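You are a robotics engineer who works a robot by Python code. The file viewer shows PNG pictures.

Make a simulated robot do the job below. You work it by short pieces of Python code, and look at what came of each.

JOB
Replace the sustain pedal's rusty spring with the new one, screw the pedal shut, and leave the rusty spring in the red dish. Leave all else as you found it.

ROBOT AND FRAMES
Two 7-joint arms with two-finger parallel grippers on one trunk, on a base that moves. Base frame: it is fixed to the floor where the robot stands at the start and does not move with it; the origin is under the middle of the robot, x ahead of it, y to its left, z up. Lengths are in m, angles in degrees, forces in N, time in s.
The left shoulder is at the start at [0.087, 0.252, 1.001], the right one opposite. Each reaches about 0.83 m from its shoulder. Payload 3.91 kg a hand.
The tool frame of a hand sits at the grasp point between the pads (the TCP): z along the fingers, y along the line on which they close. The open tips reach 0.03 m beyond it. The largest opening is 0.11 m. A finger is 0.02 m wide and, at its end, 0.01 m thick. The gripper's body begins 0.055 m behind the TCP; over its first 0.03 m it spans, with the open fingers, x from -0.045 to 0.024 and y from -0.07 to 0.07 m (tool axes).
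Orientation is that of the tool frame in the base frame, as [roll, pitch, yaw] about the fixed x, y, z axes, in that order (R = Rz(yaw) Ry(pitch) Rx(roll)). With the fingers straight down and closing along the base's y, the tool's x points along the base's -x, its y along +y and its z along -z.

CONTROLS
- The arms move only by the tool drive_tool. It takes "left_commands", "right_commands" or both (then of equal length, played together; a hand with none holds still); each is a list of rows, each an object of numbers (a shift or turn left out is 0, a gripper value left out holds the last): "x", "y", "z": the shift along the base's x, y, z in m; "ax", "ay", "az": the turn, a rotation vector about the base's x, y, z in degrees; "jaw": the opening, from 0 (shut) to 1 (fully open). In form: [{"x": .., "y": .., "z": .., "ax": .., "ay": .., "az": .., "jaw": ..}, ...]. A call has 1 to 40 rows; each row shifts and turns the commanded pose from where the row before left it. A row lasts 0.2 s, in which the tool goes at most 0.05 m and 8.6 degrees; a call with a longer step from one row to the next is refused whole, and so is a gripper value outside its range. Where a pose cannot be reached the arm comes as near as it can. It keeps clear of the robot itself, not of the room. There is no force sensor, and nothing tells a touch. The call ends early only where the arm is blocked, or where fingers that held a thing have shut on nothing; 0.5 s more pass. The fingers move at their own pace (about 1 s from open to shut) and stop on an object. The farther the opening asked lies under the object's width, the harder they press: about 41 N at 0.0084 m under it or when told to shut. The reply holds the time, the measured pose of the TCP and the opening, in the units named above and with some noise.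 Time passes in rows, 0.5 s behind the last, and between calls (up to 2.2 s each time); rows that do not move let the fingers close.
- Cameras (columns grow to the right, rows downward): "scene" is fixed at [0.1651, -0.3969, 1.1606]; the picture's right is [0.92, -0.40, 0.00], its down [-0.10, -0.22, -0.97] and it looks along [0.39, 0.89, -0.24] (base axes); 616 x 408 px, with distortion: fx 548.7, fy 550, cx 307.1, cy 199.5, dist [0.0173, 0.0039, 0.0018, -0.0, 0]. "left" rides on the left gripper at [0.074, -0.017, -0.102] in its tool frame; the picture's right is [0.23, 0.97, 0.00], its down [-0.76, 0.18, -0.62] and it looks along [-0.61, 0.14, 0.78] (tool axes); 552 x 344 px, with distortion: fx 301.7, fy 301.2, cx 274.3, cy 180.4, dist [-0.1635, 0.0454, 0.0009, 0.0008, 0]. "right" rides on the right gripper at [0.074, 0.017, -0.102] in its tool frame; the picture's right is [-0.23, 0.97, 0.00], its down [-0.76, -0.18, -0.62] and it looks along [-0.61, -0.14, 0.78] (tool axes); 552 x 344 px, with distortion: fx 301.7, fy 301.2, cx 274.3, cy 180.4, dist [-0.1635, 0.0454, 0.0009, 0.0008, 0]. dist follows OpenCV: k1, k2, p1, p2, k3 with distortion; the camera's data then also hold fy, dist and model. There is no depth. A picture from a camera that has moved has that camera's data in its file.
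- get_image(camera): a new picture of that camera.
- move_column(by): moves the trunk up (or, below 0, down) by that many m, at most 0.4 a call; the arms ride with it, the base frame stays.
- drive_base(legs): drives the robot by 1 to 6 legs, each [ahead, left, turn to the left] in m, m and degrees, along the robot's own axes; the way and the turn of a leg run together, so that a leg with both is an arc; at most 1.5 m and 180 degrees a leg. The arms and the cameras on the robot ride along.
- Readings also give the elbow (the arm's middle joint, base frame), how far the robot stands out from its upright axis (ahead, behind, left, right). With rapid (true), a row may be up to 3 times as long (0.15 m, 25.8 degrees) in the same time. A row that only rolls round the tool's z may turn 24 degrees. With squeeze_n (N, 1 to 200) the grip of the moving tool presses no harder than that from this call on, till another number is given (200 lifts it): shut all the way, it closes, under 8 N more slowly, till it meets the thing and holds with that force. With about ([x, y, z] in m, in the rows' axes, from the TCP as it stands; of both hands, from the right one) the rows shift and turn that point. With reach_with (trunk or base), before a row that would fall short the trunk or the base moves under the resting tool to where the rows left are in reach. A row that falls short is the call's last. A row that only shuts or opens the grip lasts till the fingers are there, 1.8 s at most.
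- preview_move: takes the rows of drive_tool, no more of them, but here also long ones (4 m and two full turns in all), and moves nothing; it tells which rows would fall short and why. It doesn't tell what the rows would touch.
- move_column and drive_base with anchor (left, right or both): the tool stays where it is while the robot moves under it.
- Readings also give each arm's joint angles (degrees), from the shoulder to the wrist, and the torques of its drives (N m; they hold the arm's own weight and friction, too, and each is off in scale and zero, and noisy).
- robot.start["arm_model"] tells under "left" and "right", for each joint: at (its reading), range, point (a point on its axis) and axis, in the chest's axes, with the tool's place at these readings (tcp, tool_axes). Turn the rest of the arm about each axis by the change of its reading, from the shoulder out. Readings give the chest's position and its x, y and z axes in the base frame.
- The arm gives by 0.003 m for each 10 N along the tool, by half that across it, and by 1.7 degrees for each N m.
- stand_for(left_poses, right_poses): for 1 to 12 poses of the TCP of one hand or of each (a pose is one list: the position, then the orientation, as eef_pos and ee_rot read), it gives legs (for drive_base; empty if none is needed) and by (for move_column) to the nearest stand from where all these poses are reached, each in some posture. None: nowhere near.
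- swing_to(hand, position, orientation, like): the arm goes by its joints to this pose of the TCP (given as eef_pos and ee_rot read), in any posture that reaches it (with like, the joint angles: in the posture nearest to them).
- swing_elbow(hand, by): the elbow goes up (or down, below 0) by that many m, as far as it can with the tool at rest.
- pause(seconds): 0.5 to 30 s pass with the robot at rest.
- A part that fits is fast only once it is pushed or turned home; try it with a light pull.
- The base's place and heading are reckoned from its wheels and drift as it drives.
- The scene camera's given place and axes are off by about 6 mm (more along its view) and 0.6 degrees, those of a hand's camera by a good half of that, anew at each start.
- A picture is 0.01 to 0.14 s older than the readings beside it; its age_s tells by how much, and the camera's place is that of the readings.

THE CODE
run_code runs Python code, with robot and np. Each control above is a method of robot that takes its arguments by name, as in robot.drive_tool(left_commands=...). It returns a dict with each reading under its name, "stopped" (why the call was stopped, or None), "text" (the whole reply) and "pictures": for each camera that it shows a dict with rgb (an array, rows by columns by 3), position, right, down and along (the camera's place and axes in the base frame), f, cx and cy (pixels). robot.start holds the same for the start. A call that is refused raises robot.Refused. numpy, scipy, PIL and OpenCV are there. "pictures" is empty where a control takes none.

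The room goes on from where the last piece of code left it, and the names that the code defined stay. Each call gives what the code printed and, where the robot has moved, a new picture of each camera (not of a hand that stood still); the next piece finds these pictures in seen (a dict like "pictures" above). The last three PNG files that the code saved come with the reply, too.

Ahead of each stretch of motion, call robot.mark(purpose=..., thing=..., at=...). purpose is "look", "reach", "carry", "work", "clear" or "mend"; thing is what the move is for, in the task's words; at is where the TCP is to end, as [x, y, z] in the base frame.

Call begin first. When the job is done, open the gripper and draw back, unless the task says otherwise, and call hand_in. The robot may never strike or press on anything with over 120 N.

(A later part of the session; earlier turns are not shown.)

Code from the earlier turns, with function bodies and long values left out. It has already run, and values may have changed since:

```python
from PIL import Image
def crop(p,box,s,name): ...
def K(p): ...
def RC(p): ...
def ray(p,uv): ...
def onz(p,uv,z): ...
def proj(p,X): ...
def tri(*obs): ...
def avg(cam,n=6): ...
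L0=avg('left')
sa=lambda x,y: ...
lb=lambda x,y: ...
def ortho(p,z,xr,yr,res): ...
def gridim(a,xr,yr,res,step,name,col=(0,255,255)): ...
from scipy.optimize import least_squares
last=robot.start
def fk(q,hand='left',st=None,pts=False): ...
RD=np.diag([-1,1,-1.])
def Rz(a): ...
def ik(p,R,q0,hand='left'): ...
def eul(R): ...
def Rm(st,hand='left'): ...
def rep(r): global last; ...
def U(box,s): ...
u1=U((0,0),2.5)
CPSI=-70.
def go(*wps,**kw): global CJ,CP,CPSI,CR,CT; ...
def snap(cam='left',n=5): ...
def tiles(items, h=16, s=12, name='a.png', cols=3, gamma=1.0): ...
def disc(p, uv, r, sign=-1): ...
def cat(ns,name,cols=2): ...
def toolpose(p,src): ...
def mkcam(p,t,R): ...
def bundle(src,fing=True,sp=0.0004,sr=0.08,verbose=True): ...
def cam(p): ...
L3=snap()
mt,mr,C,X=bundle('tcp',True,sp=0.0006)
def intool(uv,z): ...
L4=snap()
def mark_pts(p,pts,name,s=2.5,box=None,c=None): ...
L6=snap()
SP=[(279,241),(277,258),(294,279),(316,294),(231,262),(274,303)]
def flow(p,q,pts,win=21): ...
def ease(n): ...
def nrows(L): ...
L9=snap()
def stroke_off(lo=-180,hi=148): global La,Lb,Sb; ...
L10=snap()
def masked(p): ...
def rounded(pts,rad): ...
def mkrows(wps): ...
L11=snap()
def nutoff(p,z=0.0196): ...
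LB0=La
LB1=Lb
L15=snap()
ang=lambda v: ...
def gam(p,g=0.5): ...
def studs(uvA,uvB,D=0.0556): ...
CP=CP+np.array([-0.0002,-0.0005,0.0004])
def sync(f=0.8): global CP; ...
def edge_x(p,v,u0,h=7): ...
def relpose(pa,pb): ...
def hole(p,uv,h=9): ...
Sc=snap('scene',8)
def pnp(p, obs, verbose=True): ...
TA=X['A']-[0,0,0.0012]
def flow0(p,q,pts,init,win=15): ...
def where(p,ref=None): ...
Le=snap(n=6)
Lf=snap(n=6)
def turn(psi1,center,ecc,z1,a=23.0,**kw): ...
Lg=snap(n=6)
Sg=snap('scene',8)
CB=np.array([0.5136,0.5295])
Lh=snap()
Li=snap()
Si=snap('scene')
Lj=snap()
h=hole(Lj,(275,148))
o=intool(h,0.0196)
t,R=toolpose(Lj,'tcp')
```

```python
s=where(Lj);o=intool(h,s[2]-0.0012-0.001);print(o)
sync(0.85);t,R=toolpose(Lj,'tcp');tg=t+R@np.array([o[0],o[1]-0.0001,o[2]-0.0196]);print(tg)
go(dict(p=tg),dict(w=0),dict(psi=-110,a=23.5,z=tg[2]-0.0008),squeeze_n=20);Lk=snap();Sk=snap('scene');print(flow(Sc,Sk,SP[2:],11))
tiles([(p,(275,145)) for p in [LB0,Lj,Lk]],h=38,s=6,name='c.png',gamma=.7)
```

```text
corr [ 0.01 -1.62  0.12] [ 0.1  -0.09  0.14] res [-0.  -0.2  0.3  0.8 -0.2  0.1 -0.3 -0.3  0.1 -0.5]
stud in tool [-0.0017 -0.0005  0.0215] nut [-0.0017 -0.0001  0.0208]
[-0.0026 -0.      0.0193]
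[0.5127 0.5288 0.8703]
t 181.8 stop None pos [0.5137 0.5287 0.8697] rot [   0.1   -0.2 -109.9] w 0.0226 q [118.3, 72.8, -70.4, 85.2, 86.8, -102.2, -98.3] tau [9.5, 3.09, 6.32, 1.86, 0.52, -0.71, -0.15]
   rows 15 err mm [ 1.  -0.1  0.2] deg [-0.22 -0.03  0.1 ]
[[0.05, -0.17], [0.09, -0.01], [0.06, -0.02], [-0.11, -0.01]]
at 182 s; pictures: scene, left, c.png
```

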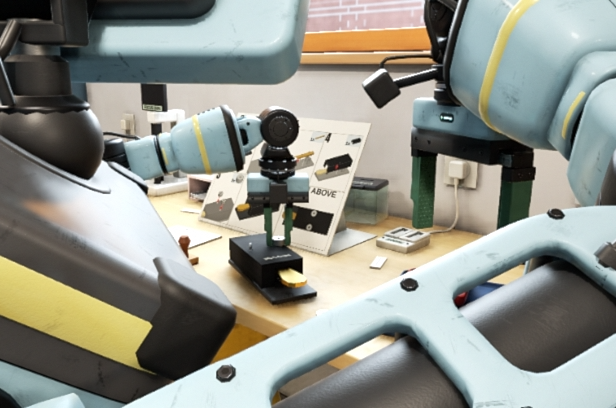

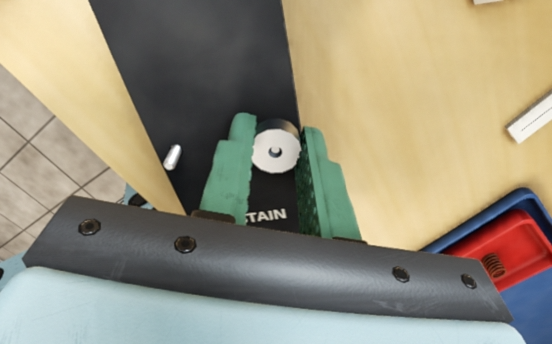

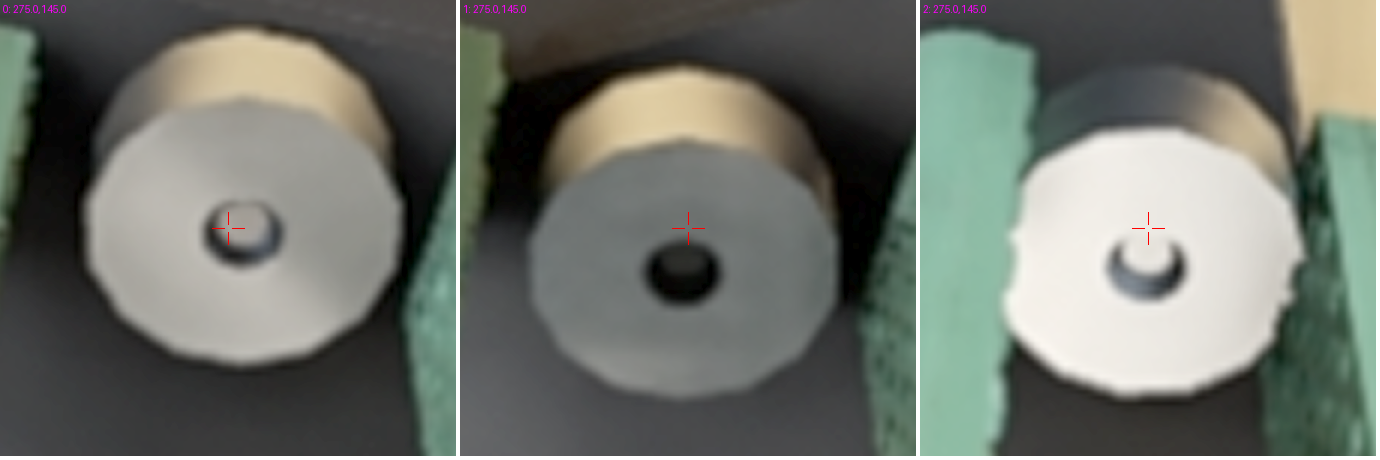

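```python
def snug(psis,ref):
    pics=[]
    for ps in psis:
        r=go(dict(psi=ps,a=12));p=snap(n=4);S=snap('scene',4);f_=np.array(flow(ref,S,SP[3:],11));pics.append(p);print('  pedal',f_.tolist())
        if r['stopped'] or r['left_joint torques'][6]<-0.28 or np.abs(f_).max()>0.8: break
    return pics
pics=snug([-132,-155,-178],Sk)
tiles([(p,(275,145)) for p in pics],h=38,s=6,name='c.png',gamma=.7)
```

```text
t 182.6 stop None pos [0.514  0.5285 0.8697] rot [   0.2    0.  -132.1] w 0.0226 q [117.6, 72.8, -69.4, 85.3, 86.6, -102.4, -120.3] tau [10.79, 2.64, 6.75, 1.7, 0.4, -0.83, -0.12]
   rows 2 err mm [ 1.3 -0.3  0.2] deg [-0.13 -0.15 -0.1 ]
  pedal [[-0.03, -0.02], [0.0, 0.0], [-0.03, 0.04]]
t 183.5 stop None pos [0.5139 0.5282 0.8698] rot [   0.3    0.3 -155.2] w 0.0226 q [119.5, 73.1, -72.0, 85.6, 87.2, -101.5, -143.3] tau [10.4, 3.1, 6.74, 1.7, 0.55, -0.93, -0.23]
   rows 2 err mm [ 1.2 -0.6  0.3] deg [-0.15 -0.4  -0.2 ]
  pedal [[-0.01, -0.02], [0.01, 0.01], [-0.14, 0.07]]
t 184.2 stop None pos [0.5145 0.5296 0.8683] rot [   0.     0.2 -178. ] w 0.0226 q [118.7, 72.8, -71.0, 85.3, 86.9, -102.0, -166.2] tau [11.36, 3.29, 6.1, 0.73, -0.05, -1.12, -0.19]
   rows 2 err mm [ 1.8  0.8 -1.2] deg [ 0.01 -0.2  -0.  ]
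  pedal [[0.01, -0.0], [0.01, 0.0], [-0.13, 0.03]]
at 184 s; pictures: scene, left, c.png
```

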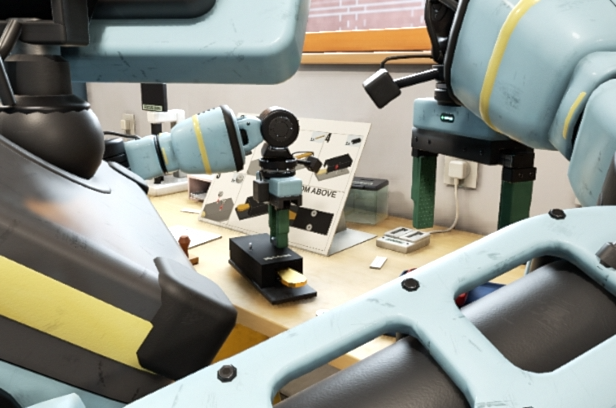

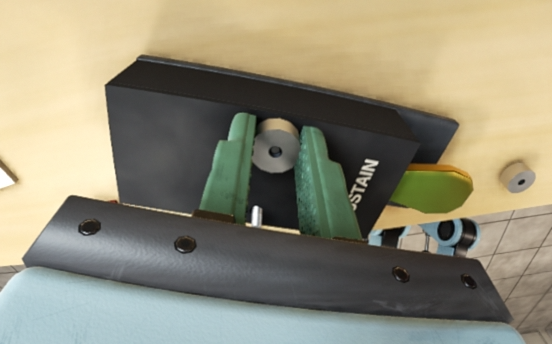

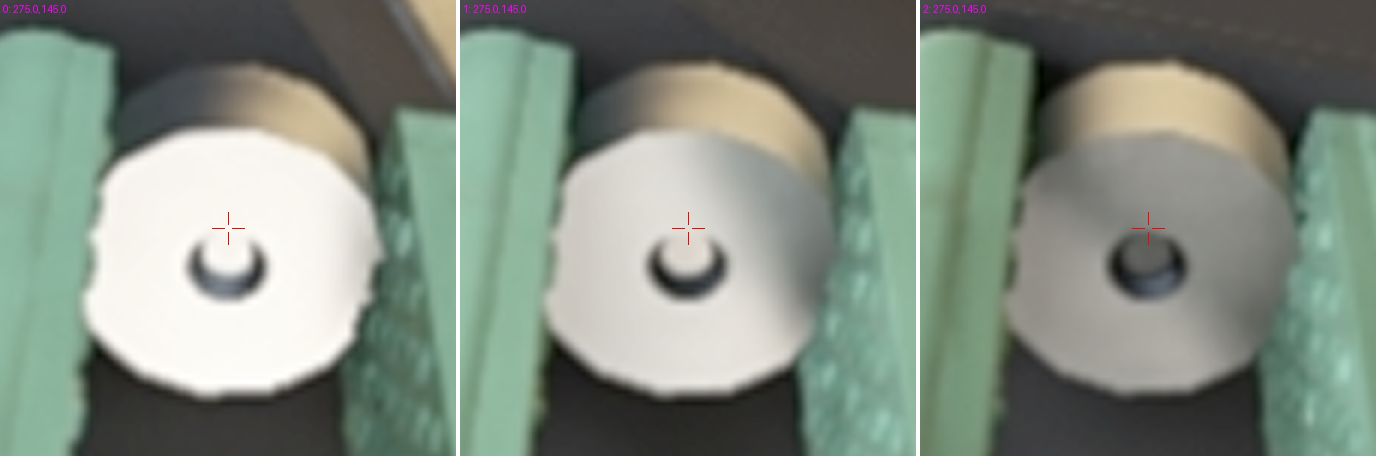

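```python
go(dict(w=0.034),dict(p=(0.5133,0.529,0.8695),psi=-10,a=23.5));Lj=snap();e=disc(Lj,(275.5,148),23.5)
h=hole(Lj,(275,149));o=intool(h,0.0196);t,R=toolpose(Lj,'tcp');print(h,o,t+R@o)
tiles([(Lj,h)],h=38,s=8,name='c.png',gamma=.7,cols=1)
```

```text
t 186.9 stop None pos [0.5132 0.5294 0.8677] rot [-0.1 -0.1 -9.6] w 0.0332 q [117.5, 72.9, -69.5, 85.5, 86.6, -102.3, 2.1] tau [12.08, 2.09, 7.54, 1.18, -0.02, -0.13, -0.16]
   rows 10 err mm [-0.1  0.4 -1.8] deg [-0.12 -0.08  0.4 ]
[273.4012 152.7299] [-0.003  -0.0003  0.0196] [0.5161 0.5285 0.8481]
at 187 s; pictures: scene, left, c.png
```

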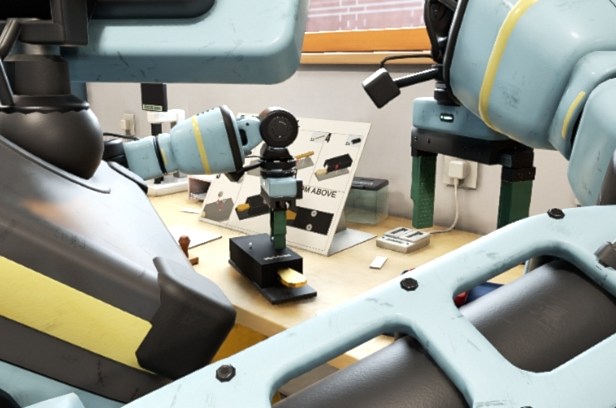

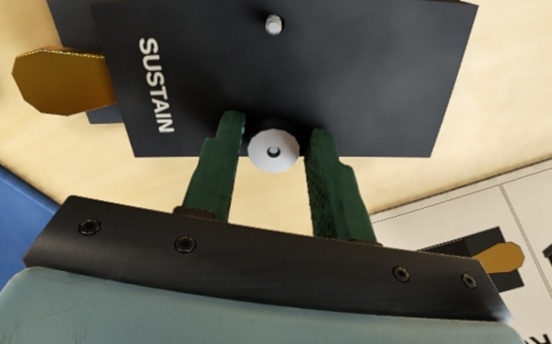

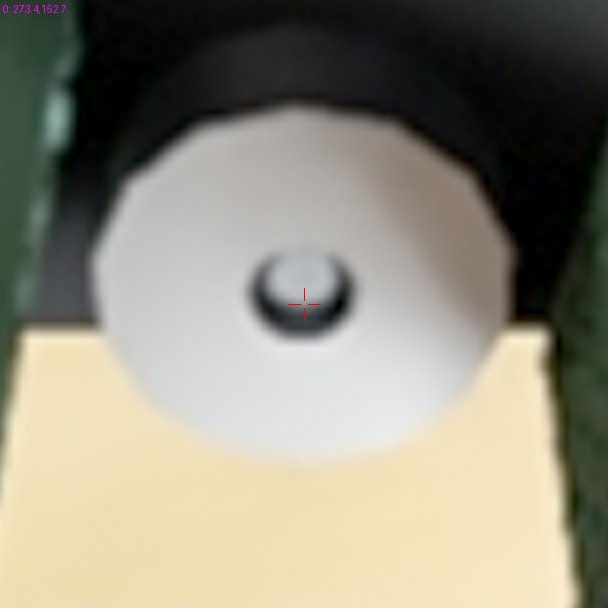

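```python
sync(0.85)
go(dict(p=(0.5141,0.5287,0.8692)),dict(w=0));Sk=snap('scene');p0=snap()
pics=snug([-34,-58,-82,-106,-130,-154],Sk)
tiles([(p,(275,145)) for p in [p0]+pics],h=38,s=5,name='c.png',gamma=.7,cols=4)
```

```text
t 187.9 stop None pos [0.5142 0.5283 0.8698] rot [ -0.1   0.  -10. ] w 0.0237 q [117.6, 72.6, -69.4, 85.2, 86.5, -102.6, 1.8] tau [11.86, 2.0, 6.97, 0.61, 0.01, -0.09, -0.08]
   rows 2 err mm [ 0.1 -0.4  0.6] deg [-0.1   0.02  0.  ]
t 188.8 stop None pos [0.5142 0.5282 0.8698] rot [ -0.2  -0.1 -33.9] w 0.0236 q [116.8, 72.4, -68.3, 85.1, 86.2, -103.0, -22.1] tau [11.98, 0.94, 7.44, 0.87, -0.01, 0.31, -0.17]
   rows 2 err mm [ 0.1 -0.5  0.6] deg [-0.22  0.03  0.1 ]
  pedal [[0.01, -0.01], [-0.0, -0.0], [-0.02, -0.03]]
t 189.6 stop None pos [0.5142 0.528  0.8697] rot [ -0.1   0.2 -58. ] w 0.0236 q [119.1, 72.6, -71.2, 85.2, 86.8, -102.5, -46.1] tau [11.96, 0.23, 7.45, 1.02, -0.03, 0.44, -0.2]
   rows 2 err mm [ 0.1 -0.7  0.5] deg [0.12 0.19 0.  ]
  pedal [[0.04, -0.01], [0.0, -0.01], [-0.12, 0.05]]
t 190.4 stop None pos [0.514  0.5279 0.8696] rot [ -0.1   0.1 -82.1] w 0.0236 q [118.2, 72.5, -70.0, 85.3, 86.5, -102.7, -70.2] tau [11.96, 0.73, 7.48, 1.13, -0.03, 0.42, -0.19]
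   rows 2 err mm [-0.1 -0.8  0.4] deg [ 0.09  0.11 -0.1 ]
  pedal [[0.04, -0.02], [0.0, -0.01], [-0.09, 0.07]]
t 191.1 stop None pos [0.5139 0.5279 0.8696] rot [  -0.2    0.2 -105.8] w 0.0236 q [118.9, 72.7, -71.4, 85.3, 86.7, -102.2, -93.8] tau [12.33, 0.81, 8.04, 1.07, 0.15, 0.48, -0.2]
   rows 2 err mm [-0.2 -0.8  0.4] deg [0.25 0.14 0.2 ]
  pedal [[0.03, -0.02], [0.02, -0.01], [-0.17, 0.06]]
t 192.0 stop None pos [0.5137 0.528  0.8695] rot [  -0.2    0.2 -130.1] w 0.0236 q [118.1, 72.6, -70.2, 85.4, 86.4, -102.4, -118.0] tau [11.76, 0.57, 7.61, 1.18, -0.09, 0.43, -0.17]
   rows 2 err mm [-0.4 -0.7  0.3] deg [ 0.28  0.02 -0.1 ]
  pedal [[0.02, -0.01], [0.02, -0.0], [-0.25, 0.07]]
t 192.7 stop None pos [0.5143 0.5285 0.8695] rot [   0.     0.2 -153.5] w 0.0242 q [117.3, 72.6, -69.1, 85.4, 86.2, -102.5, -141.6] tau [11.86, 1.12, 7.51, 2.15, 0.28, 0.33, -0.25]
   rows 2 err mm [ 0.2 -0.2  0.3] deg [ 0.09 -0.18  0.5 ]
  pedal [[0.04, -0.01], [0.02, -0.01], [-0.2, 0.07]]
at 193 s; pictures: scene, left, c.png
```

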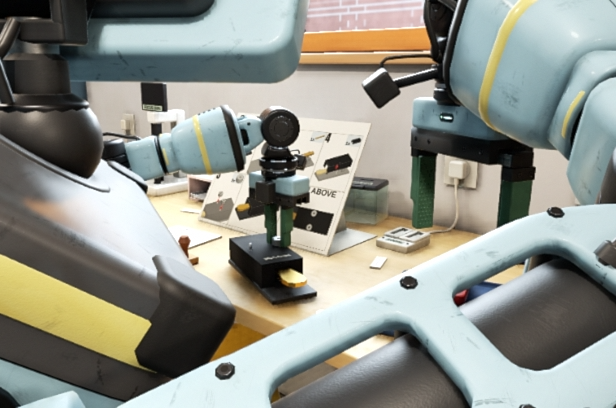

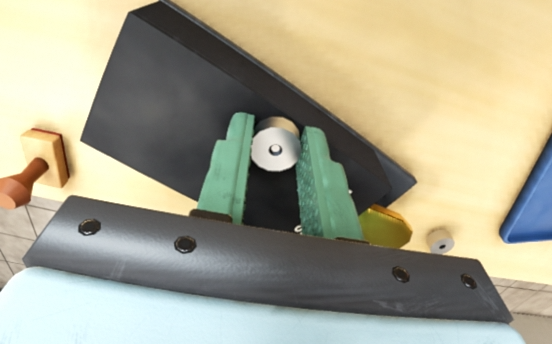

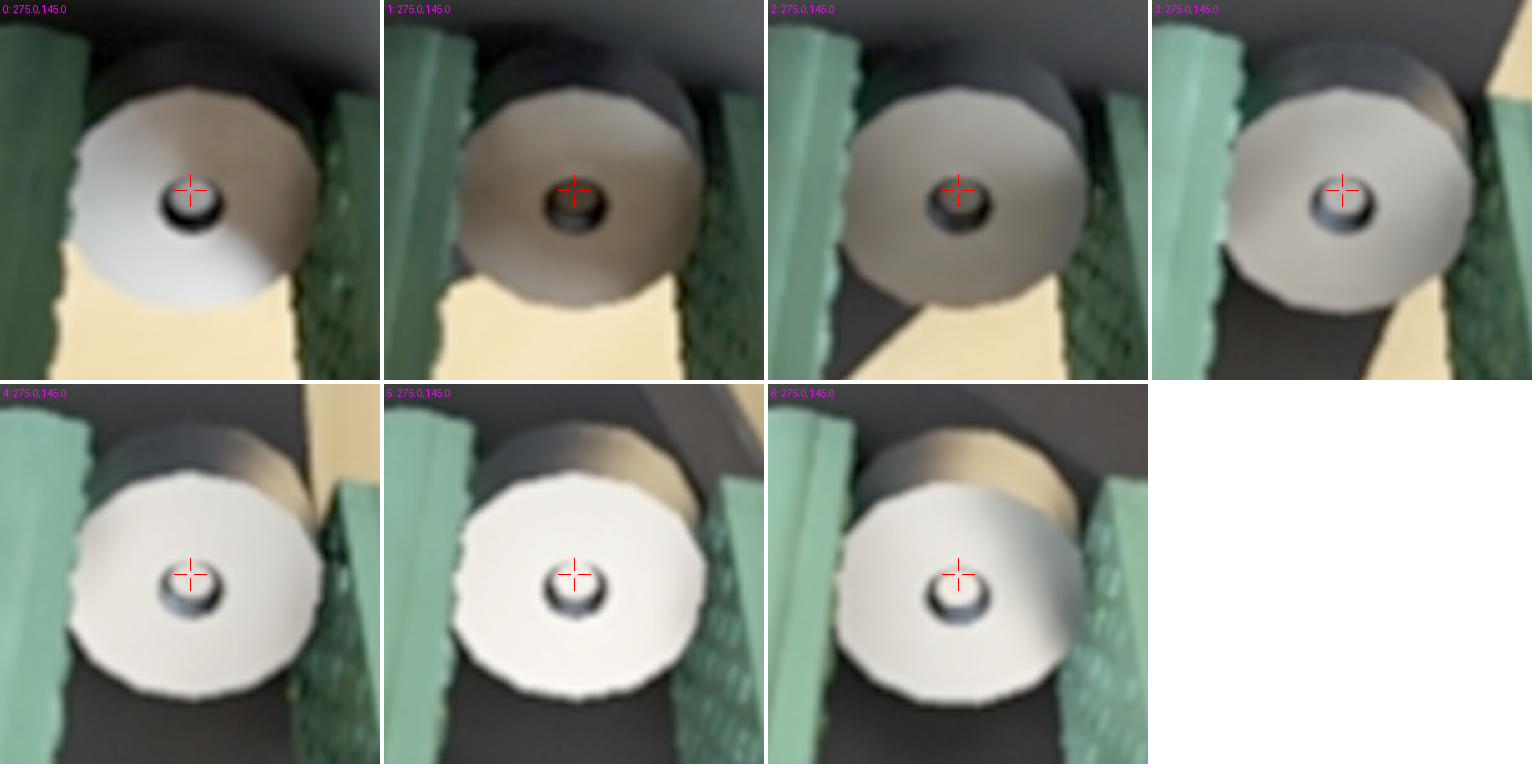

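```python
pics2=snug([-164],Sk)
tiles([(p,(275,148)) for p in [pics[-2],pics[-1],pics2[0],L4]],h=32,s=6,name='c.png',gamma=.8,cols=4)
tiles([(LB0,(277.5,145.7)),(pics2[0],(275,149)),(L4,(275.3,148)),(pics[-1],(275,149))],h=10,s=18,name='a.png',cols=4)
```

```text
t 193.3 stop None pos [0.5138 0.5282 0.8697] rot [  -0.1    0.2 -163.8] w 0.0242 q [118.7, 72.9, -71.3, 85.6, 86.8, -101.8, -151.8] tau [12.72, 1.07, 7.73, 1.89, 0.35, 0.24, -0.14]
   rows 1 err mm [-0.3 -0.5  0.5] deg [ 0.15 -0.16  0.2 ]
  pedal [[0.03, -0.01], [0.02, -0.01], [-0.19, 0.11]]
at 193 s; pictures: scene, left, c.png, a.png
```

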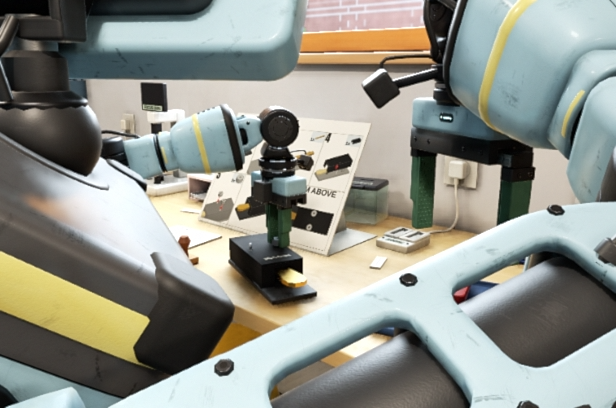

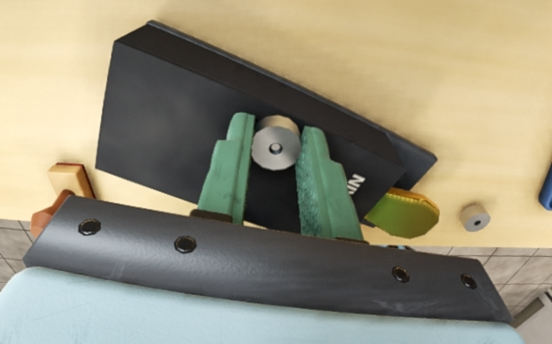

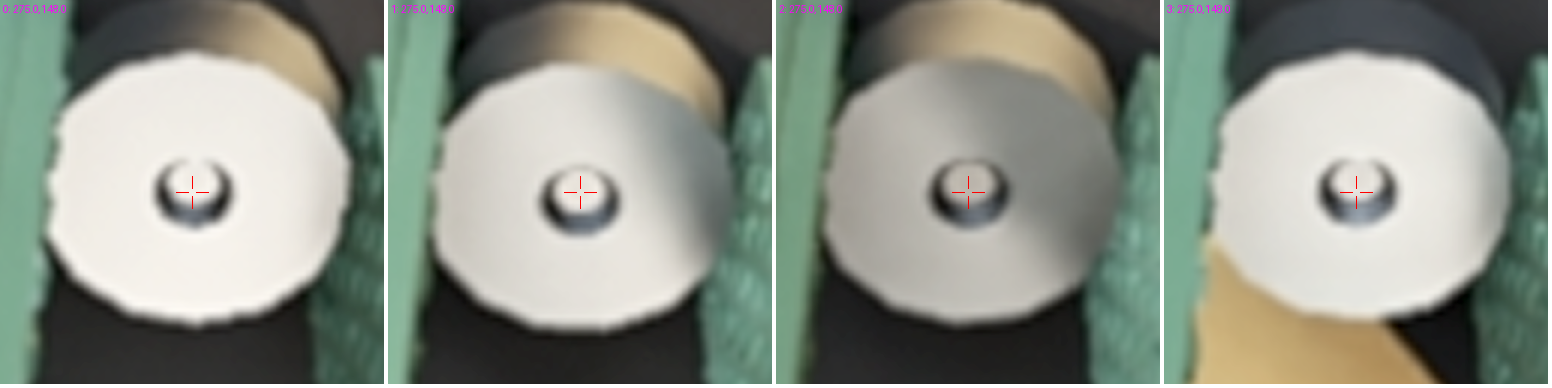

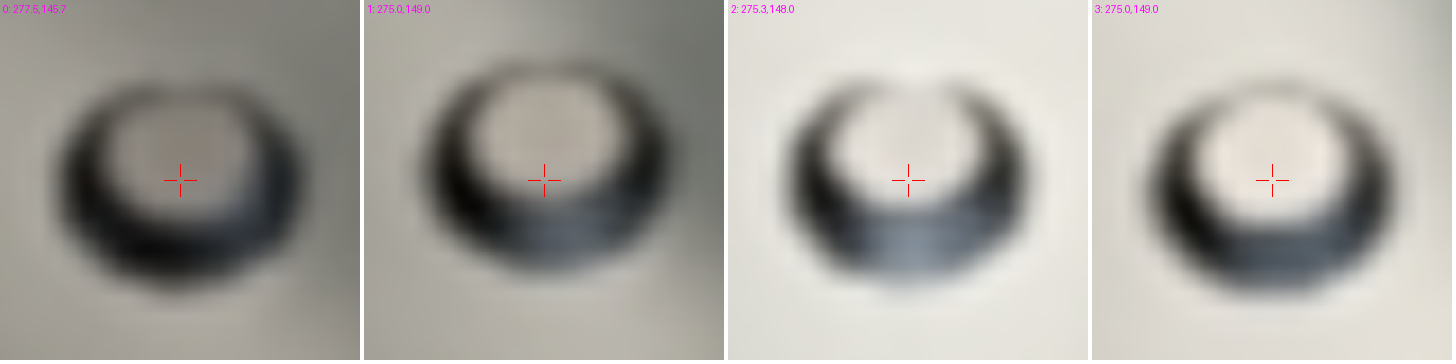

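```python
from scipy.ndimage import map_coordinates as mc
def phase(p,uv,z=0.0196):
    c=mkcam(L0,mt,mr);o=intool(uv,z);g=p['rgb'].astype(float)
    th=np.radians(np.r_[np.arange(-58,59,1.5),np.arange(122,239,1.5)]);rr=np.arange(0.0105,0.0142,0.00002);rs=[]
    for a in th:
        q=proj(c,o+np.c_[rr*np.cos(a),rr*np.sin(a),0*rr]);v=np.stack([mc(g[100:200,220:330,k],[q[:,1]-100,q[:,0]-220],order=3) for k in range(3)],1)
        dv=np.linalg.norm(np.gradient(v,axis=0),axis=1);w=np.clip(dv-0.6*dv.max(),0,None);rs.append((w*rr).sum()/w.sum())
    rs=np.array(rs);A=np.c_[np.ones_like(th),np.cos(th),np.sin(th),np.cos(2*th),np.sin(2*th),np.cos(3*th),np.sin(3*th),np.cos(16*th),np.sin(16*th)]
    s=least_squares(lambda x:(A@x-rs*1000),np.r_[12,np.zeros(8)],loss='soft_l1',f_scale=0.05).x
    ph=np.degrees(np.arctan2(s[-1],s[-2]))/16;psi=eul(Rm(p['st'])@RD.T)[2]
    return dict(psi=round(psi,1),tool=round(ph%22.5,1),world=round((psi-ph)%22.5,1),amp=round(np.hypot(*s[-2:]),3))
for p,uv in [(LB0,(277.5,145.7)),(p0,(275.3,148))]+[(q,(275.2,148)) for q in pics[:-1]]+[(pics[-1],(275,149.5)),(pics2[0],(275,148.2))]: print(phase(p,uv))
```

```text
{'psi': np.float64(-176.9), 'tool': np.float64(10.2), 'world': np.float64(15.4), 'amp': np.float64(0.051)}
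{'psi': np.float64(-10.0), 'tool': np.float64(8.0), 'world': np.float64(4.5), 'amp': np.float64(0.089)}
{'psi': np.float64(-33.9), 'tool': np.float64(8.8), 'world': np.float64(2.3), 'amp': np.float64(0.106)}
{'psi': np.float64(-58.0), 'tool': np.float64(7.8), 'world': np.float64(1.7), 'amp': np.float64(0.103)}
{'psi': np.float64(-82.1), 'tool': np.float64(9.0), 'world': np.float64(21.4), 'amp': np.float64(0.091)}
{'psi': np.float64(-105.8), 'tool': np.float64(9.2), 'world': np.float64(20.0), 'amp': np.float64(0.056)}
{'psi': np.float64(-130.1), 'tool': np.float64(9.5), 'world': np.float64(17.9), 'amp': np.float64(0.053)}
{'psi': np.float64(-153.5), 'tool': np.float64(1.8), 'world': np.float64(2.2), 'amp': np.float64(0.072)}
{'psi': np.float64(-163.8), 'tool': np.float64(15.4), 'world': np.float64(0.8), 'amp': np.float64(0.076)}
at 193 s; pictures: none, as the robot has not moved
```

```python
print(phase(L3,(276.6,148)),phase(L4,(275.3,148)))
go(dict(w=0),dict(psi=-176,a=6),squeeze_n=35);p=snap(n=6);S=snap('scene');print(flow(Sk,S,SP[3:],11),phase(p,(275,148.3)))
tiles([(p,(275,148))],h=32,s=8,name='c.png',gamma=.8,cols=1)
```

```text
{'psi': np.float64(179.8), 'tool': np.float64(8.2), 'world': np.float64(14.1), 'amp': np.float64(0.045)} {'psi': np.float64(-134.9), 'tool': np.float64(8.6), 'world': np.float64(14.0), 'amp': np.float64(0.074)}
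t 194.2 stop None pos [0.5146 0.5283 0.8698] rot [  -0.1    0.1 -175.7] w 0.0223 q [118.2, 72.7, -70.7, 85.4, 86.6, -101.9, -163.8] tau [11.89, 1.52, 7.42, 0.98, -0.02, 0.03, -0.06]
   rows 3 err mm [ 0.5 -0.4  0.6] deg [ 0.11 -0.09  0.3 ]
[[0.04, -0.01], [0.02, -0.0], [-0.18, 0.06]] {'psi': np.float64(-175.7), 'tool': np.float64(4.8), 'world': np.float64(22.0), 'amp': np.float64(0.116)}
at 194 s; pictures: scene, left, c.png
```

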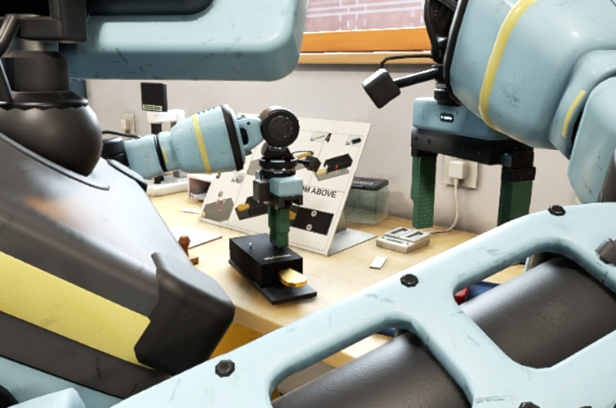

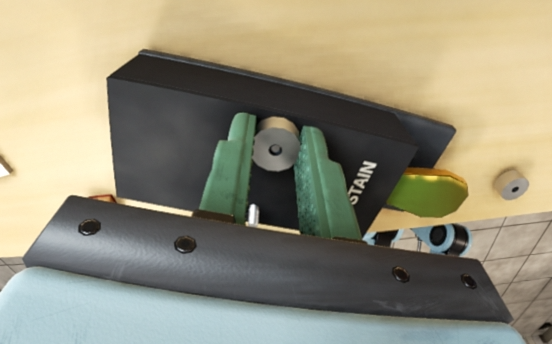

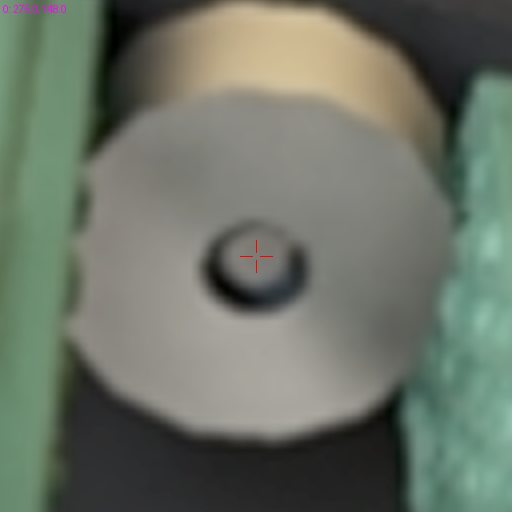

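```python
plast=p
for n,q,uv in [('L4',L4,(275.3,148)),('L6',L6,(275.3,148)),('L9',L9,(275.6,147.3)),('L11',L11,(275.2,147.7)),('LB1',LB1,(275.4,147.7)),('L15',L15,(275.5,145.6)),('Le',Le,(274.5,149.4)),('Lf',Lf,(274,151.1)),('Lg',Lg,(274,151)),('Li',Li,(275.6,147.5)),('Lk',Lk,(274.8,151.3)),('last',plast,(275,149.3))]:
    print(n,q['st']['left_gripper_width'],{k:float(v) for k,v in phase(q,uv).items()})
def rect(p,uv,z=0.0196):
    o=intool(uv,z);return ortho(mkcam(p,mt,mr),z,(o[0]-.016,o[0]+.016),(o[1]-.016,o[1]+.016),0.00008)[:400,:400]
Image.fromarray(np.hstack([rect(pics[-2],(275.2,148)),rect(pics[-1],(275,149.5)),rect(pics2[0],(275,148.2)),rect(plast,(275,149.3))])).save('a.png')
```

```text
L4 0.024 {'psi': -134.9, 'tool': 8.6, 'world': 14.0, 'amp': 0.074}
L6 0.024 {'psi': 148.1, 'tool': 6.8, 'world': 6.3, 'amp': 0.089}
L9 0.0227 {'psi': 147.9, 'tool': 8.9, 'world': 4.0, 'amp': 0.099}
L11 0.0238 {'psi': 10.1, 'tool': 5.7, 'world': 4.4, 'amp': 0.1}
LB1 0.0243 {'psi': 153.1, 'tool': 10.8, 'world': 7.3, 'amp': 0.074}
L15 0.0223 {'psi': -55.0, 'tool': 19.4, 'world': 15.6, 'amp': 0.131}
Le 0.0234 {'psi': 153.0, 'tool': 21.9, 'world': 18.6, 'amp': 0.112}
Lf 0.0223 {'psi': 153.0, 'tool': 8.4, 'world': 9.6, 'amp': 0.069}
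Lg 0.0223 {'psi': -177.0, 'tool': 7.1, 'world': 18.4, 'amp': 0.087}
Li 0.0227 {'psi': -177.2, 'tool': 12.4, 'world': 12.9, 'amp': 0.072}
Lk 0.0226 {'psi': -109.9, 'tool': 18.5, 'world': 6.6, 'amp': 0.053}
last 0.0223 {'psi': -175.7, 'tool': 4.6, 'world': 22.2, 'amp': 0.118}
at 194 s; pictures: a.png
```

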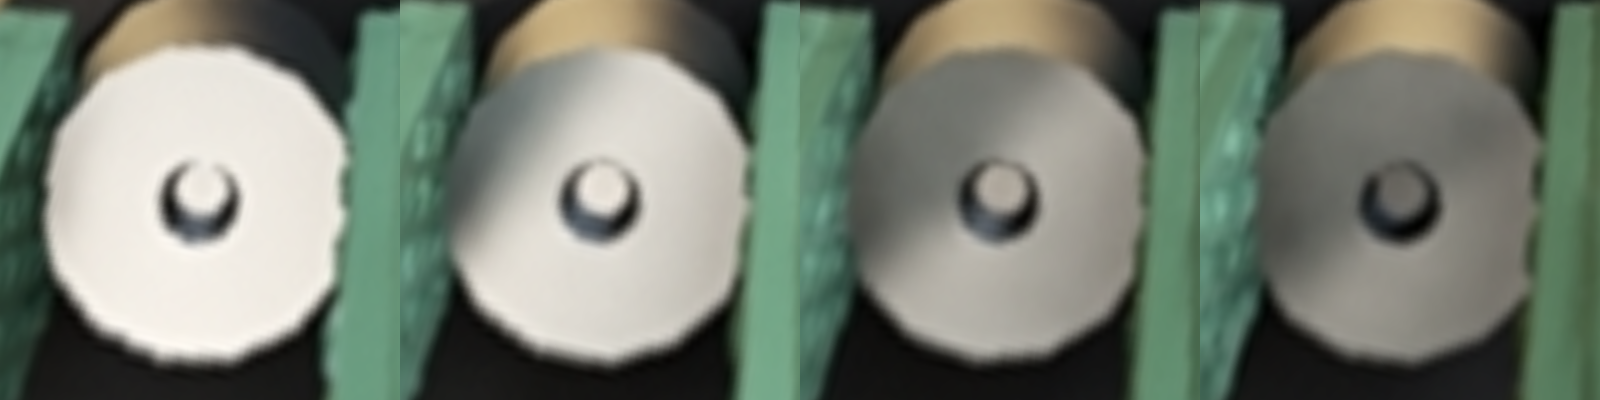

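```python
def profile(p,uv,z=0.0196):
    c=mkcam(L0,mt,mr);o=intool(uv,z);g=p['rgb'].astype(float)
    th=np.radians(np.r_[np.arange(-64,65,1.5),np.arange(116,245,1.5)]);rr=np.arange(0.0105,0.0142,0.00002);rs=[]
    for a in th:
        q=proj(c,o+np.c_[rr*np.cos(a),rr*np.sin(a),0*rr]);v=np.stack([mc(g[100:200,220:330,k],[q[:,1]-100,q[:,0]-220],order=3) for k in range(3)],1)
        dv=np.linalg.norm(np.gradient(v,axis=0),axis=1);w=np.clip(dv-0.6*dv.max(),0,None);rs.append((w*rr).sum()/w.sum())
    return th,np.array(rs)*1000
def harm(pr,N):
    th,rs=pr;A=np.c_[np.ones_like(th),np.cos(th),np.sin(th),np.cos(2*th),np.sin(2*th),np.cos(3*th),np.sin(3*th),np.cos(N*th),np.sin(N*th)]
    s=least_squares(lambda x:(A@x-rs),np.r_[12,np.zeros(8)],loss='soft_l1',f_scale=0.05).x
    return float(np.hypot(*s[-2:])),float(np.degrees(np.arctan2(s[-1],s[-2]))/N%(360/N))
SET=[(LB0,(277.5,145.7)),(pics[-3],(275.2,148)),(pics[-2],(275.2,148)),(pics[-1],(275,149.5)),(pics2[0],(275,148.2)),(plast,(275,149.3))]
for q,uv in SET:
    pr=profile(q,uv);psi=eul(Rm(q['st'])@RD.T)[2];am={N:round(harm(pr,N)[0],2) for N in range(12,19)};N=14;ph=harm(pr,N)[1]
    print(round(psi,1),q['st']['left_gripper_width'],am,'tool',round(ph,1),'world',round((psi-ph)%(360/N),1))
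```

```text
-176.9 0.0356 {12: 0.04, 13: 0.01, 14: 0.12, 15: 0.04, 16: 0.05, 17: 0.01, 18: 0.03} tool 12.3 world 16.5
-105.8 0.0236 {12: 0.06, 13: 0.01, 14: 0.1, 15: 0.03, 16: 0.06, 17: 0.02, 18: 0.03} tool 11.1 world 11.7
-130.1 0.0236 {12: 0.05, 13: 0.01, 14: 0.1, 15: 0.04, 16: 0.06, 17: 0.02, 18: 0.01} tool 11.6 world 12.5
-153.5 0.0242 {12: 0.09, 13: 0.06, 14: 0.11, 15: 0.06, 16: 0.07, 17: 0.02, 18: 0.06} tool 2.5 world 24.0
-163.8 0.0242 {12: 0.03, 13: 0.03, 14: 0.1, 15: 0.02, 16: 0.06, 17: 0.01, 18: 0.01} tool 17.7 world 24.2
-175.7 0.0223 {12: 0.04, 13: 0.04, 14: 0.11, 15: 0.02, 16: 0.11, 17: 0.02, 18: 0.04} tool 5.4 world 24.6
at 194 s; pictures: none, as the robot has not moved
```

```python
robot.mark(purpose='clear',thing='thumb nut of the sustain pedal',at=[0.514,0.5287,0.90])
go(dict(w=0.037),dict(z=0.892,v=0.02))
Lm=snap()
robot.mark(purpose='reach',thing='second thumb nut of the sustain pedal',at=[0.5068,0.3126,0.8147])
go(dict(p=(0.5068,0.3126,0.836),via=[(0.514,0.525,0.902),(0.5068,0.3126,0.897)],r=0.045,psi=-5),dict(n=1))
La=snap(n=6);h0=hole(La,(276.5,124));W=onz(cam(La),h0,0.795);print(h0,W)
go(dict(p=(W[0],W[1],0.8147),v=0.01),dict(n=1));Lb=snap(n=6);h1=hole(Lb,(275.4,148));zt=last['left_eef_pos'][2]-0.795;print(h1,intool(h1,zt))
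tiles([(La,h0),(Lb,h1)],h=38,s=7,name='c.png',gamma=.8,cols=2);crop(gam(Lb,.8),(0,0,552,344),2.5,'b.png')
```

```text
t 195.4 stop None pos [0.5146 0.5287 0.8928] rot [  -0.1    0.2 -175.8] w 0.0375 q [120.4, 71.8, -69.3, 84.3, 86.5, -105.4, -164.0] tau [12.18, 1.14, 7.13, 0.75, -0.06, -0.06, -0.03]
   rows 3 err mm [0.5 0.  0.8] deg [ 0.11 -0.19  0.2 ]
t 200.2 stop None pos [0.5081 0.313  0.8371] rot [-0.1  0.3 -4.8] w 0.0375 q [117.1, 58.4, -74.7, 107.9, 88.3, -99.1, 43.9] tau [13.51, 0.95, 7.27, 0.63, -0.01, 0.01, -0.13]
   rows 23 err mm [1.3 0.4 1.1] deg [-0.07  0.31  0.2 ]
[276.9729 124.6587] [0.507  0.3137 0.795 ]
t 201.4 stop None pos [0.507  0.3119 0.8157] rot [ 0.1  0.2 -4.9] w 0.0375 q [114.7, 58.7, -75.3, 108.0, 86.4, -96.9, 43.4] tau [14.08, 1.79, 7.32, 0.97, 0.06, -0.05, -0.16]
   rows 4 err mm [-0.  -1.8  1. ] deg [0.12 0.19 0.1 ]
[274.2984 145.3543] [ 0.0006 -0.0007  0.0207]
at 201 s; pictures: scene, left, c.png, b.png
```

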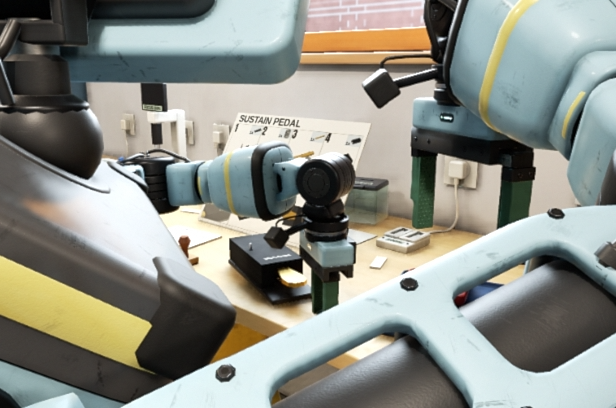

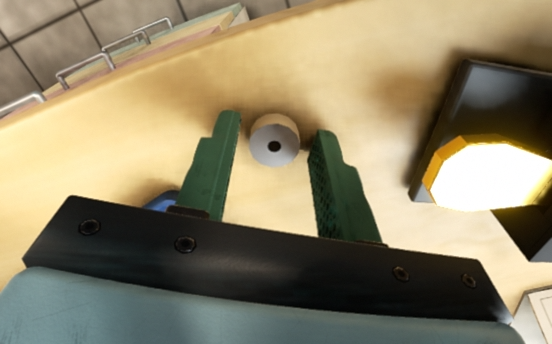

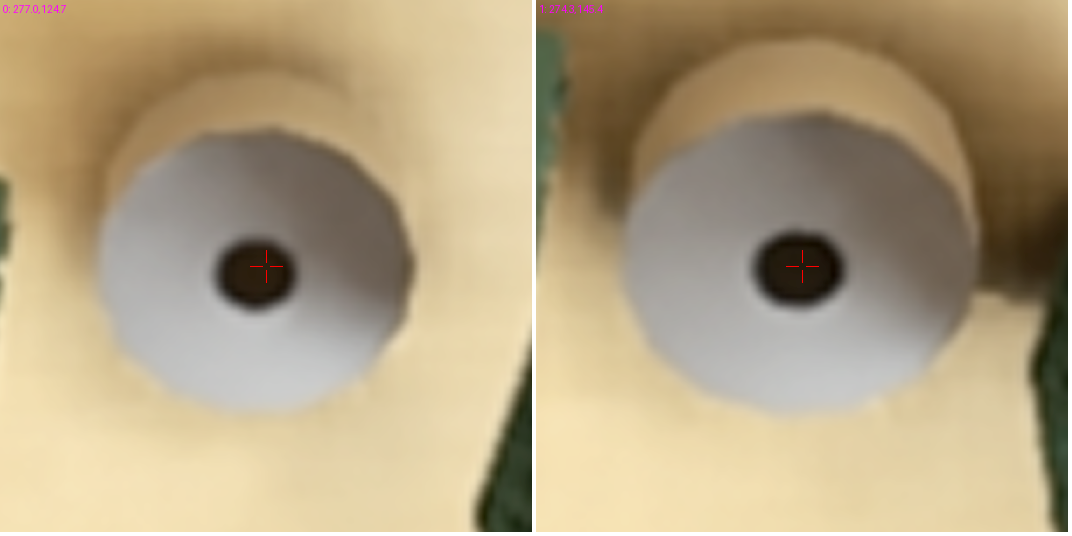

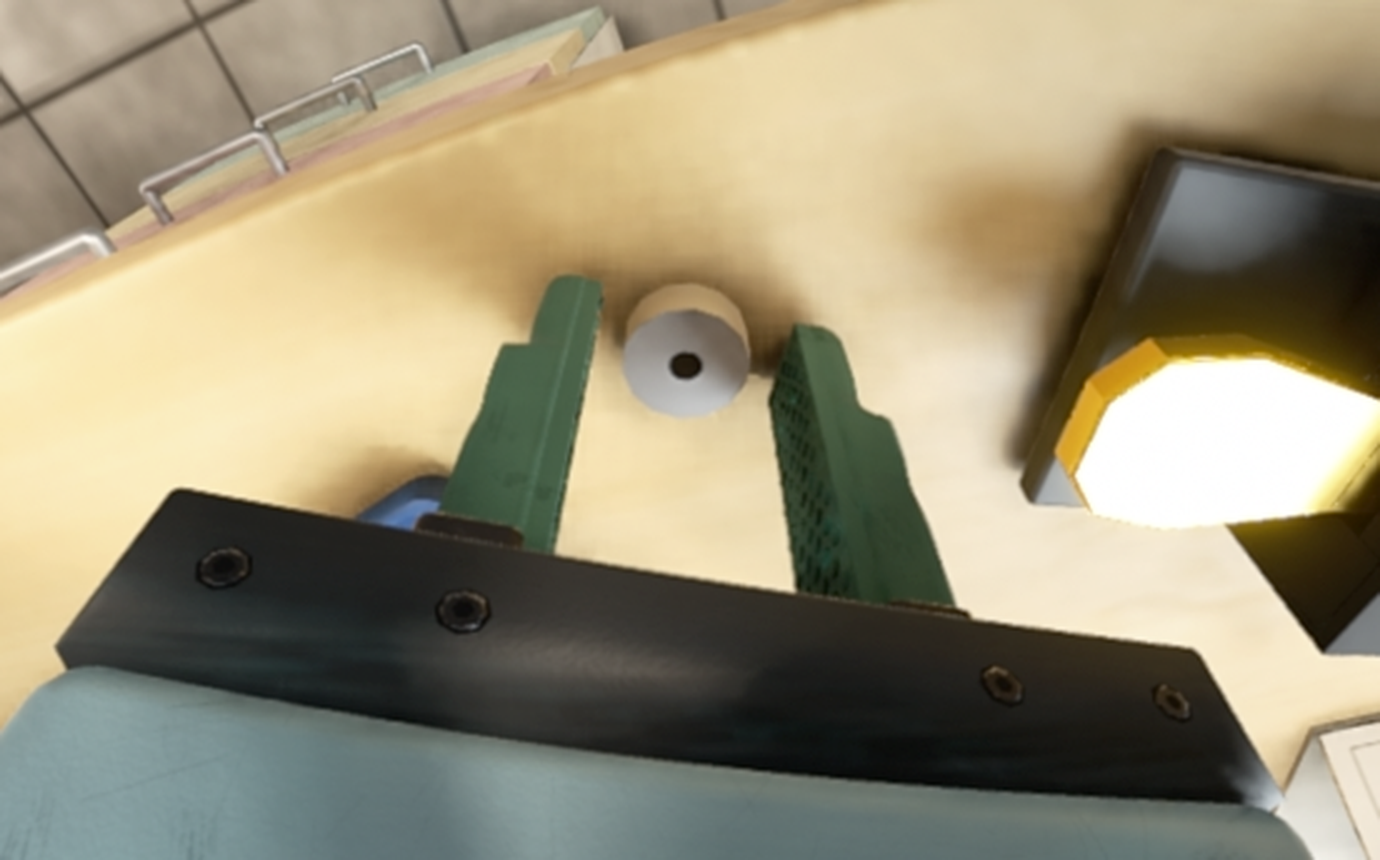

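```python
sync(0.6)
go(dict(w=0),squeeze_n=25);Lb2=snap(n=6);zt=last['left_eef_pos'][2]-0.795
robot.mark(purpose='carry',thing='second thumb nut of the sustain pedal',at=[0.4583,0.5257,0.874])
go(dict(p=(0.4580,0.5258,0.906),via=[(CP[0],CP[1],0.906)],r=0.045,psi=148),dict(n=1))
Lc=snap(n=8);Sc=snap('scene',8);h1=hole(Lc,(275.4,146));NT=intool(h1,zt);print(h1,NT)
crop(gam(Lc,.7),(0,0,552,344),2.5,'b.png');crop(gam(Lc,.8),(235,85,315,180),10,'a.png')
```

```text
t 202.5 stop None pos [0.507  0.312  0.8158] rot [-0.2 -0.2 -4.8] w 0.024 q [114.6, 59.0, -75.2, 108.3, 86.3, -96.5, 43.5] tau [13.49, 2.25, 7.07, 0.83, 0.04, 0.02, -0.12]
   rows 1 err mm [-0.  -0.6  0.5] deg [-0.22 -0.18  0.2 ]
t 206.9 stop None pos [0.4574 0.5288 0.9063] rot [ -0.1   0.  148.2] w 0.0239 q [120.1, 81.0, -67.3, 96.3, 91.0, -107.2, 163.5] tau [9.49, 0.84, 7.7, 0.37, 0.09, -0.11, -0.11]
   rows 21 err mm [-0.6  3.   0.3] deg [ 0.08 -0.05  0.2 ]
[275.4602 145.7136] [ 0.0004 -0.0001  0.0208]
at 207 s; pictures: scene, left, b.png, a.png
```

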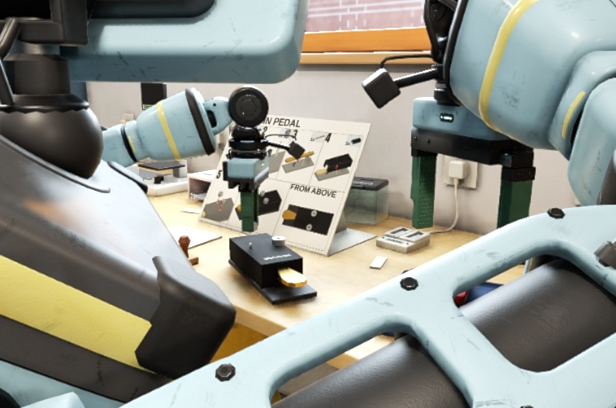

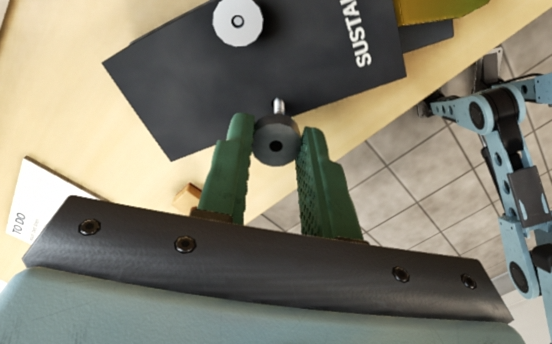

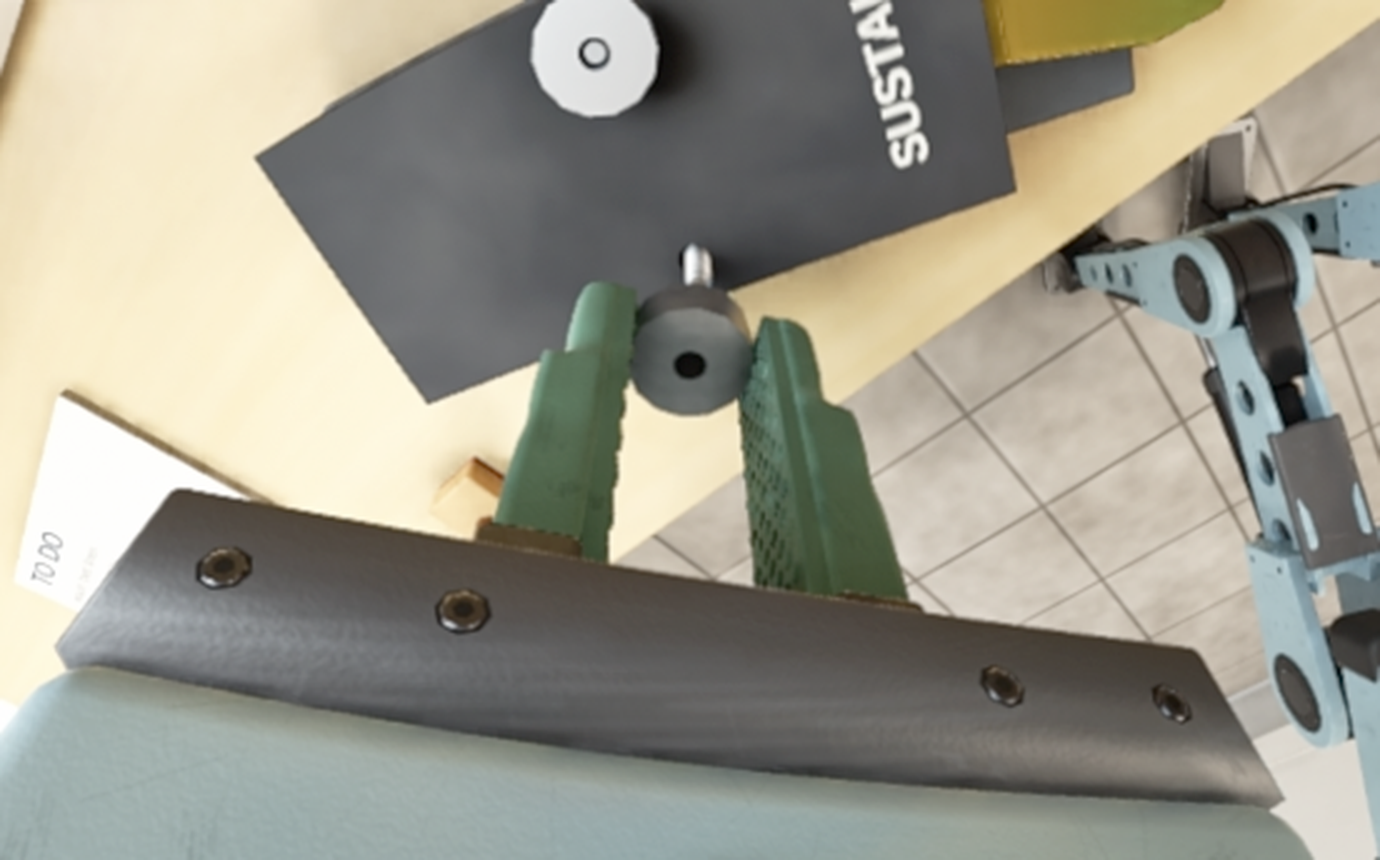

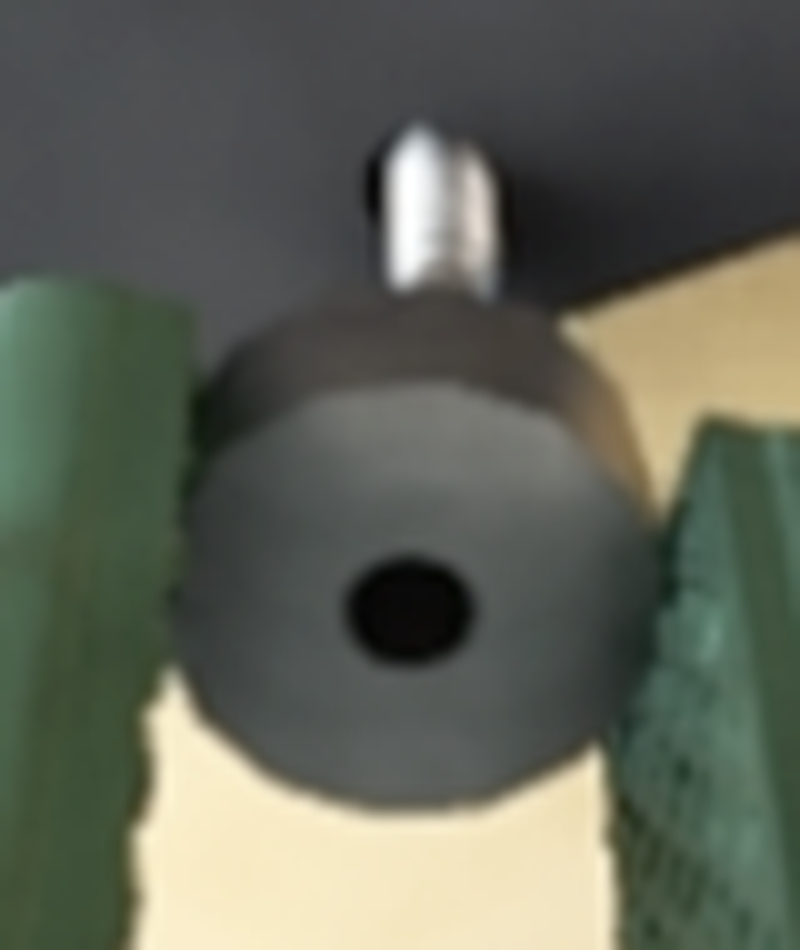

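```python
feat=[u1(594.5,53),u1(1017,191),u1(428,404),u1(254,158),u1(1134,92)];FW0=[X['B'],X['cFL'],X['cBL'],X['cBR'],X['bFL']]
t0,R0_=pnp(Lc,list(zip(FW0,feat)));ST=R0_.T@(TA-t0);print(ST,intool((279.0,114.0),ST[2]))
c0=mkcam(Lc,t0+R0_@mt,R0_@mr);FW=[onz(c0,q,w[2]) for q,w in zip(feat,FW0)];t,R=toolpose(Lc,'tcp');REF=Lc;TBw=TA
OFF=np.zeros(3);s6=where(L6);print('L6 nut',intool((275.3,148),0.0196))
OFF=np.array([0.0007,-0.0014,0]);s10=where(L10)
OFF=t0-t
```

```text
corr [ 1.38 -3.37  0.99] [0.02 0.1  0.17] res [-0.6 -1.1  0.5  0.8  0.6  0.3  0.3  0.2 -0.6  0.1]
[0.0008 0.0014 0.0587] [-0.0004  0.0024  0.0587]
corr [-1.03 -0.9   1.02] [ 0.2  -0.14 -0.31] res [ 1.2  0.4 -1.  -0.9 -0.3 -0.3 -0.8  0.5  0.6  0.2]
stud in tool [ 0.0001 -0.0005  0.0227] nut [ 0.0004 -0.0001  0.0208]
L6 nut [-0.0001 -0.      0.0196]
corr [ 1.66 -0.69  2.34] [ 0.11 -0.07  0.28] res [ 0.9  0.6 -0.7 -0.9 -0.3 -0.1 -0.5  0.2  0.5  0.2]
stud in tool [-0.0004 -0.0001  0.0557] nut [ 0.0004 -0.0001  0.0208]
at 207 s; pictures: none, as the robot has not moved
```

```python
robot.mark(purpose='work',thing='second thumb nut of the sustain pedal',at=[0.457,0.5268,0.871])
BIAS=np.array([0.0004,-0.0008,0]);d=R@((ST-BIAS-NT)*[1,1,0]);tg=t+d;print(tg)
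sync(0.6)
r=go(dict(p=(tg[0],tg[1],0.8875),v=0.008),dict(n=1))
Ld=snap(n=8);s=where(Ld);t1,R1=toolpose(Ld,'tcp');d=R1@((s-BIAS-NT)*[1,1,0]);print('still to go',d)
```

```text
[0.4562 0.5268 0.9063]
t 207.8 stop None pos [0.4576 0.5274 0.8866] rot [  0.   0. 148.] w 0.0239 q [117.6, 81.9, -68.1, 97.7, 90.7, -103.9, 163.6] tau [9.33, 3.08, 7.27, 0.39, 0.05, 0.03, -0.17]
   rows 4 err mm [ 1.4  0.6 -0.9] deg [-0.  0.  0.]
corr [ 0.43 -3.39  0.44] [ 0.08 -0.    0.22] res [ 0.2 -0.2 -0.  -0.1 -0.  -0.  -0.1  0.3 -0.1  0.1]
stud in tool [ 0.0006 -0.0002  0.0385] nut [ 0.0004 -0.0001  0.0208]
still to go [-0.0005 -0.0005  0.    ]
at 208 s; pictures: scene, left
```

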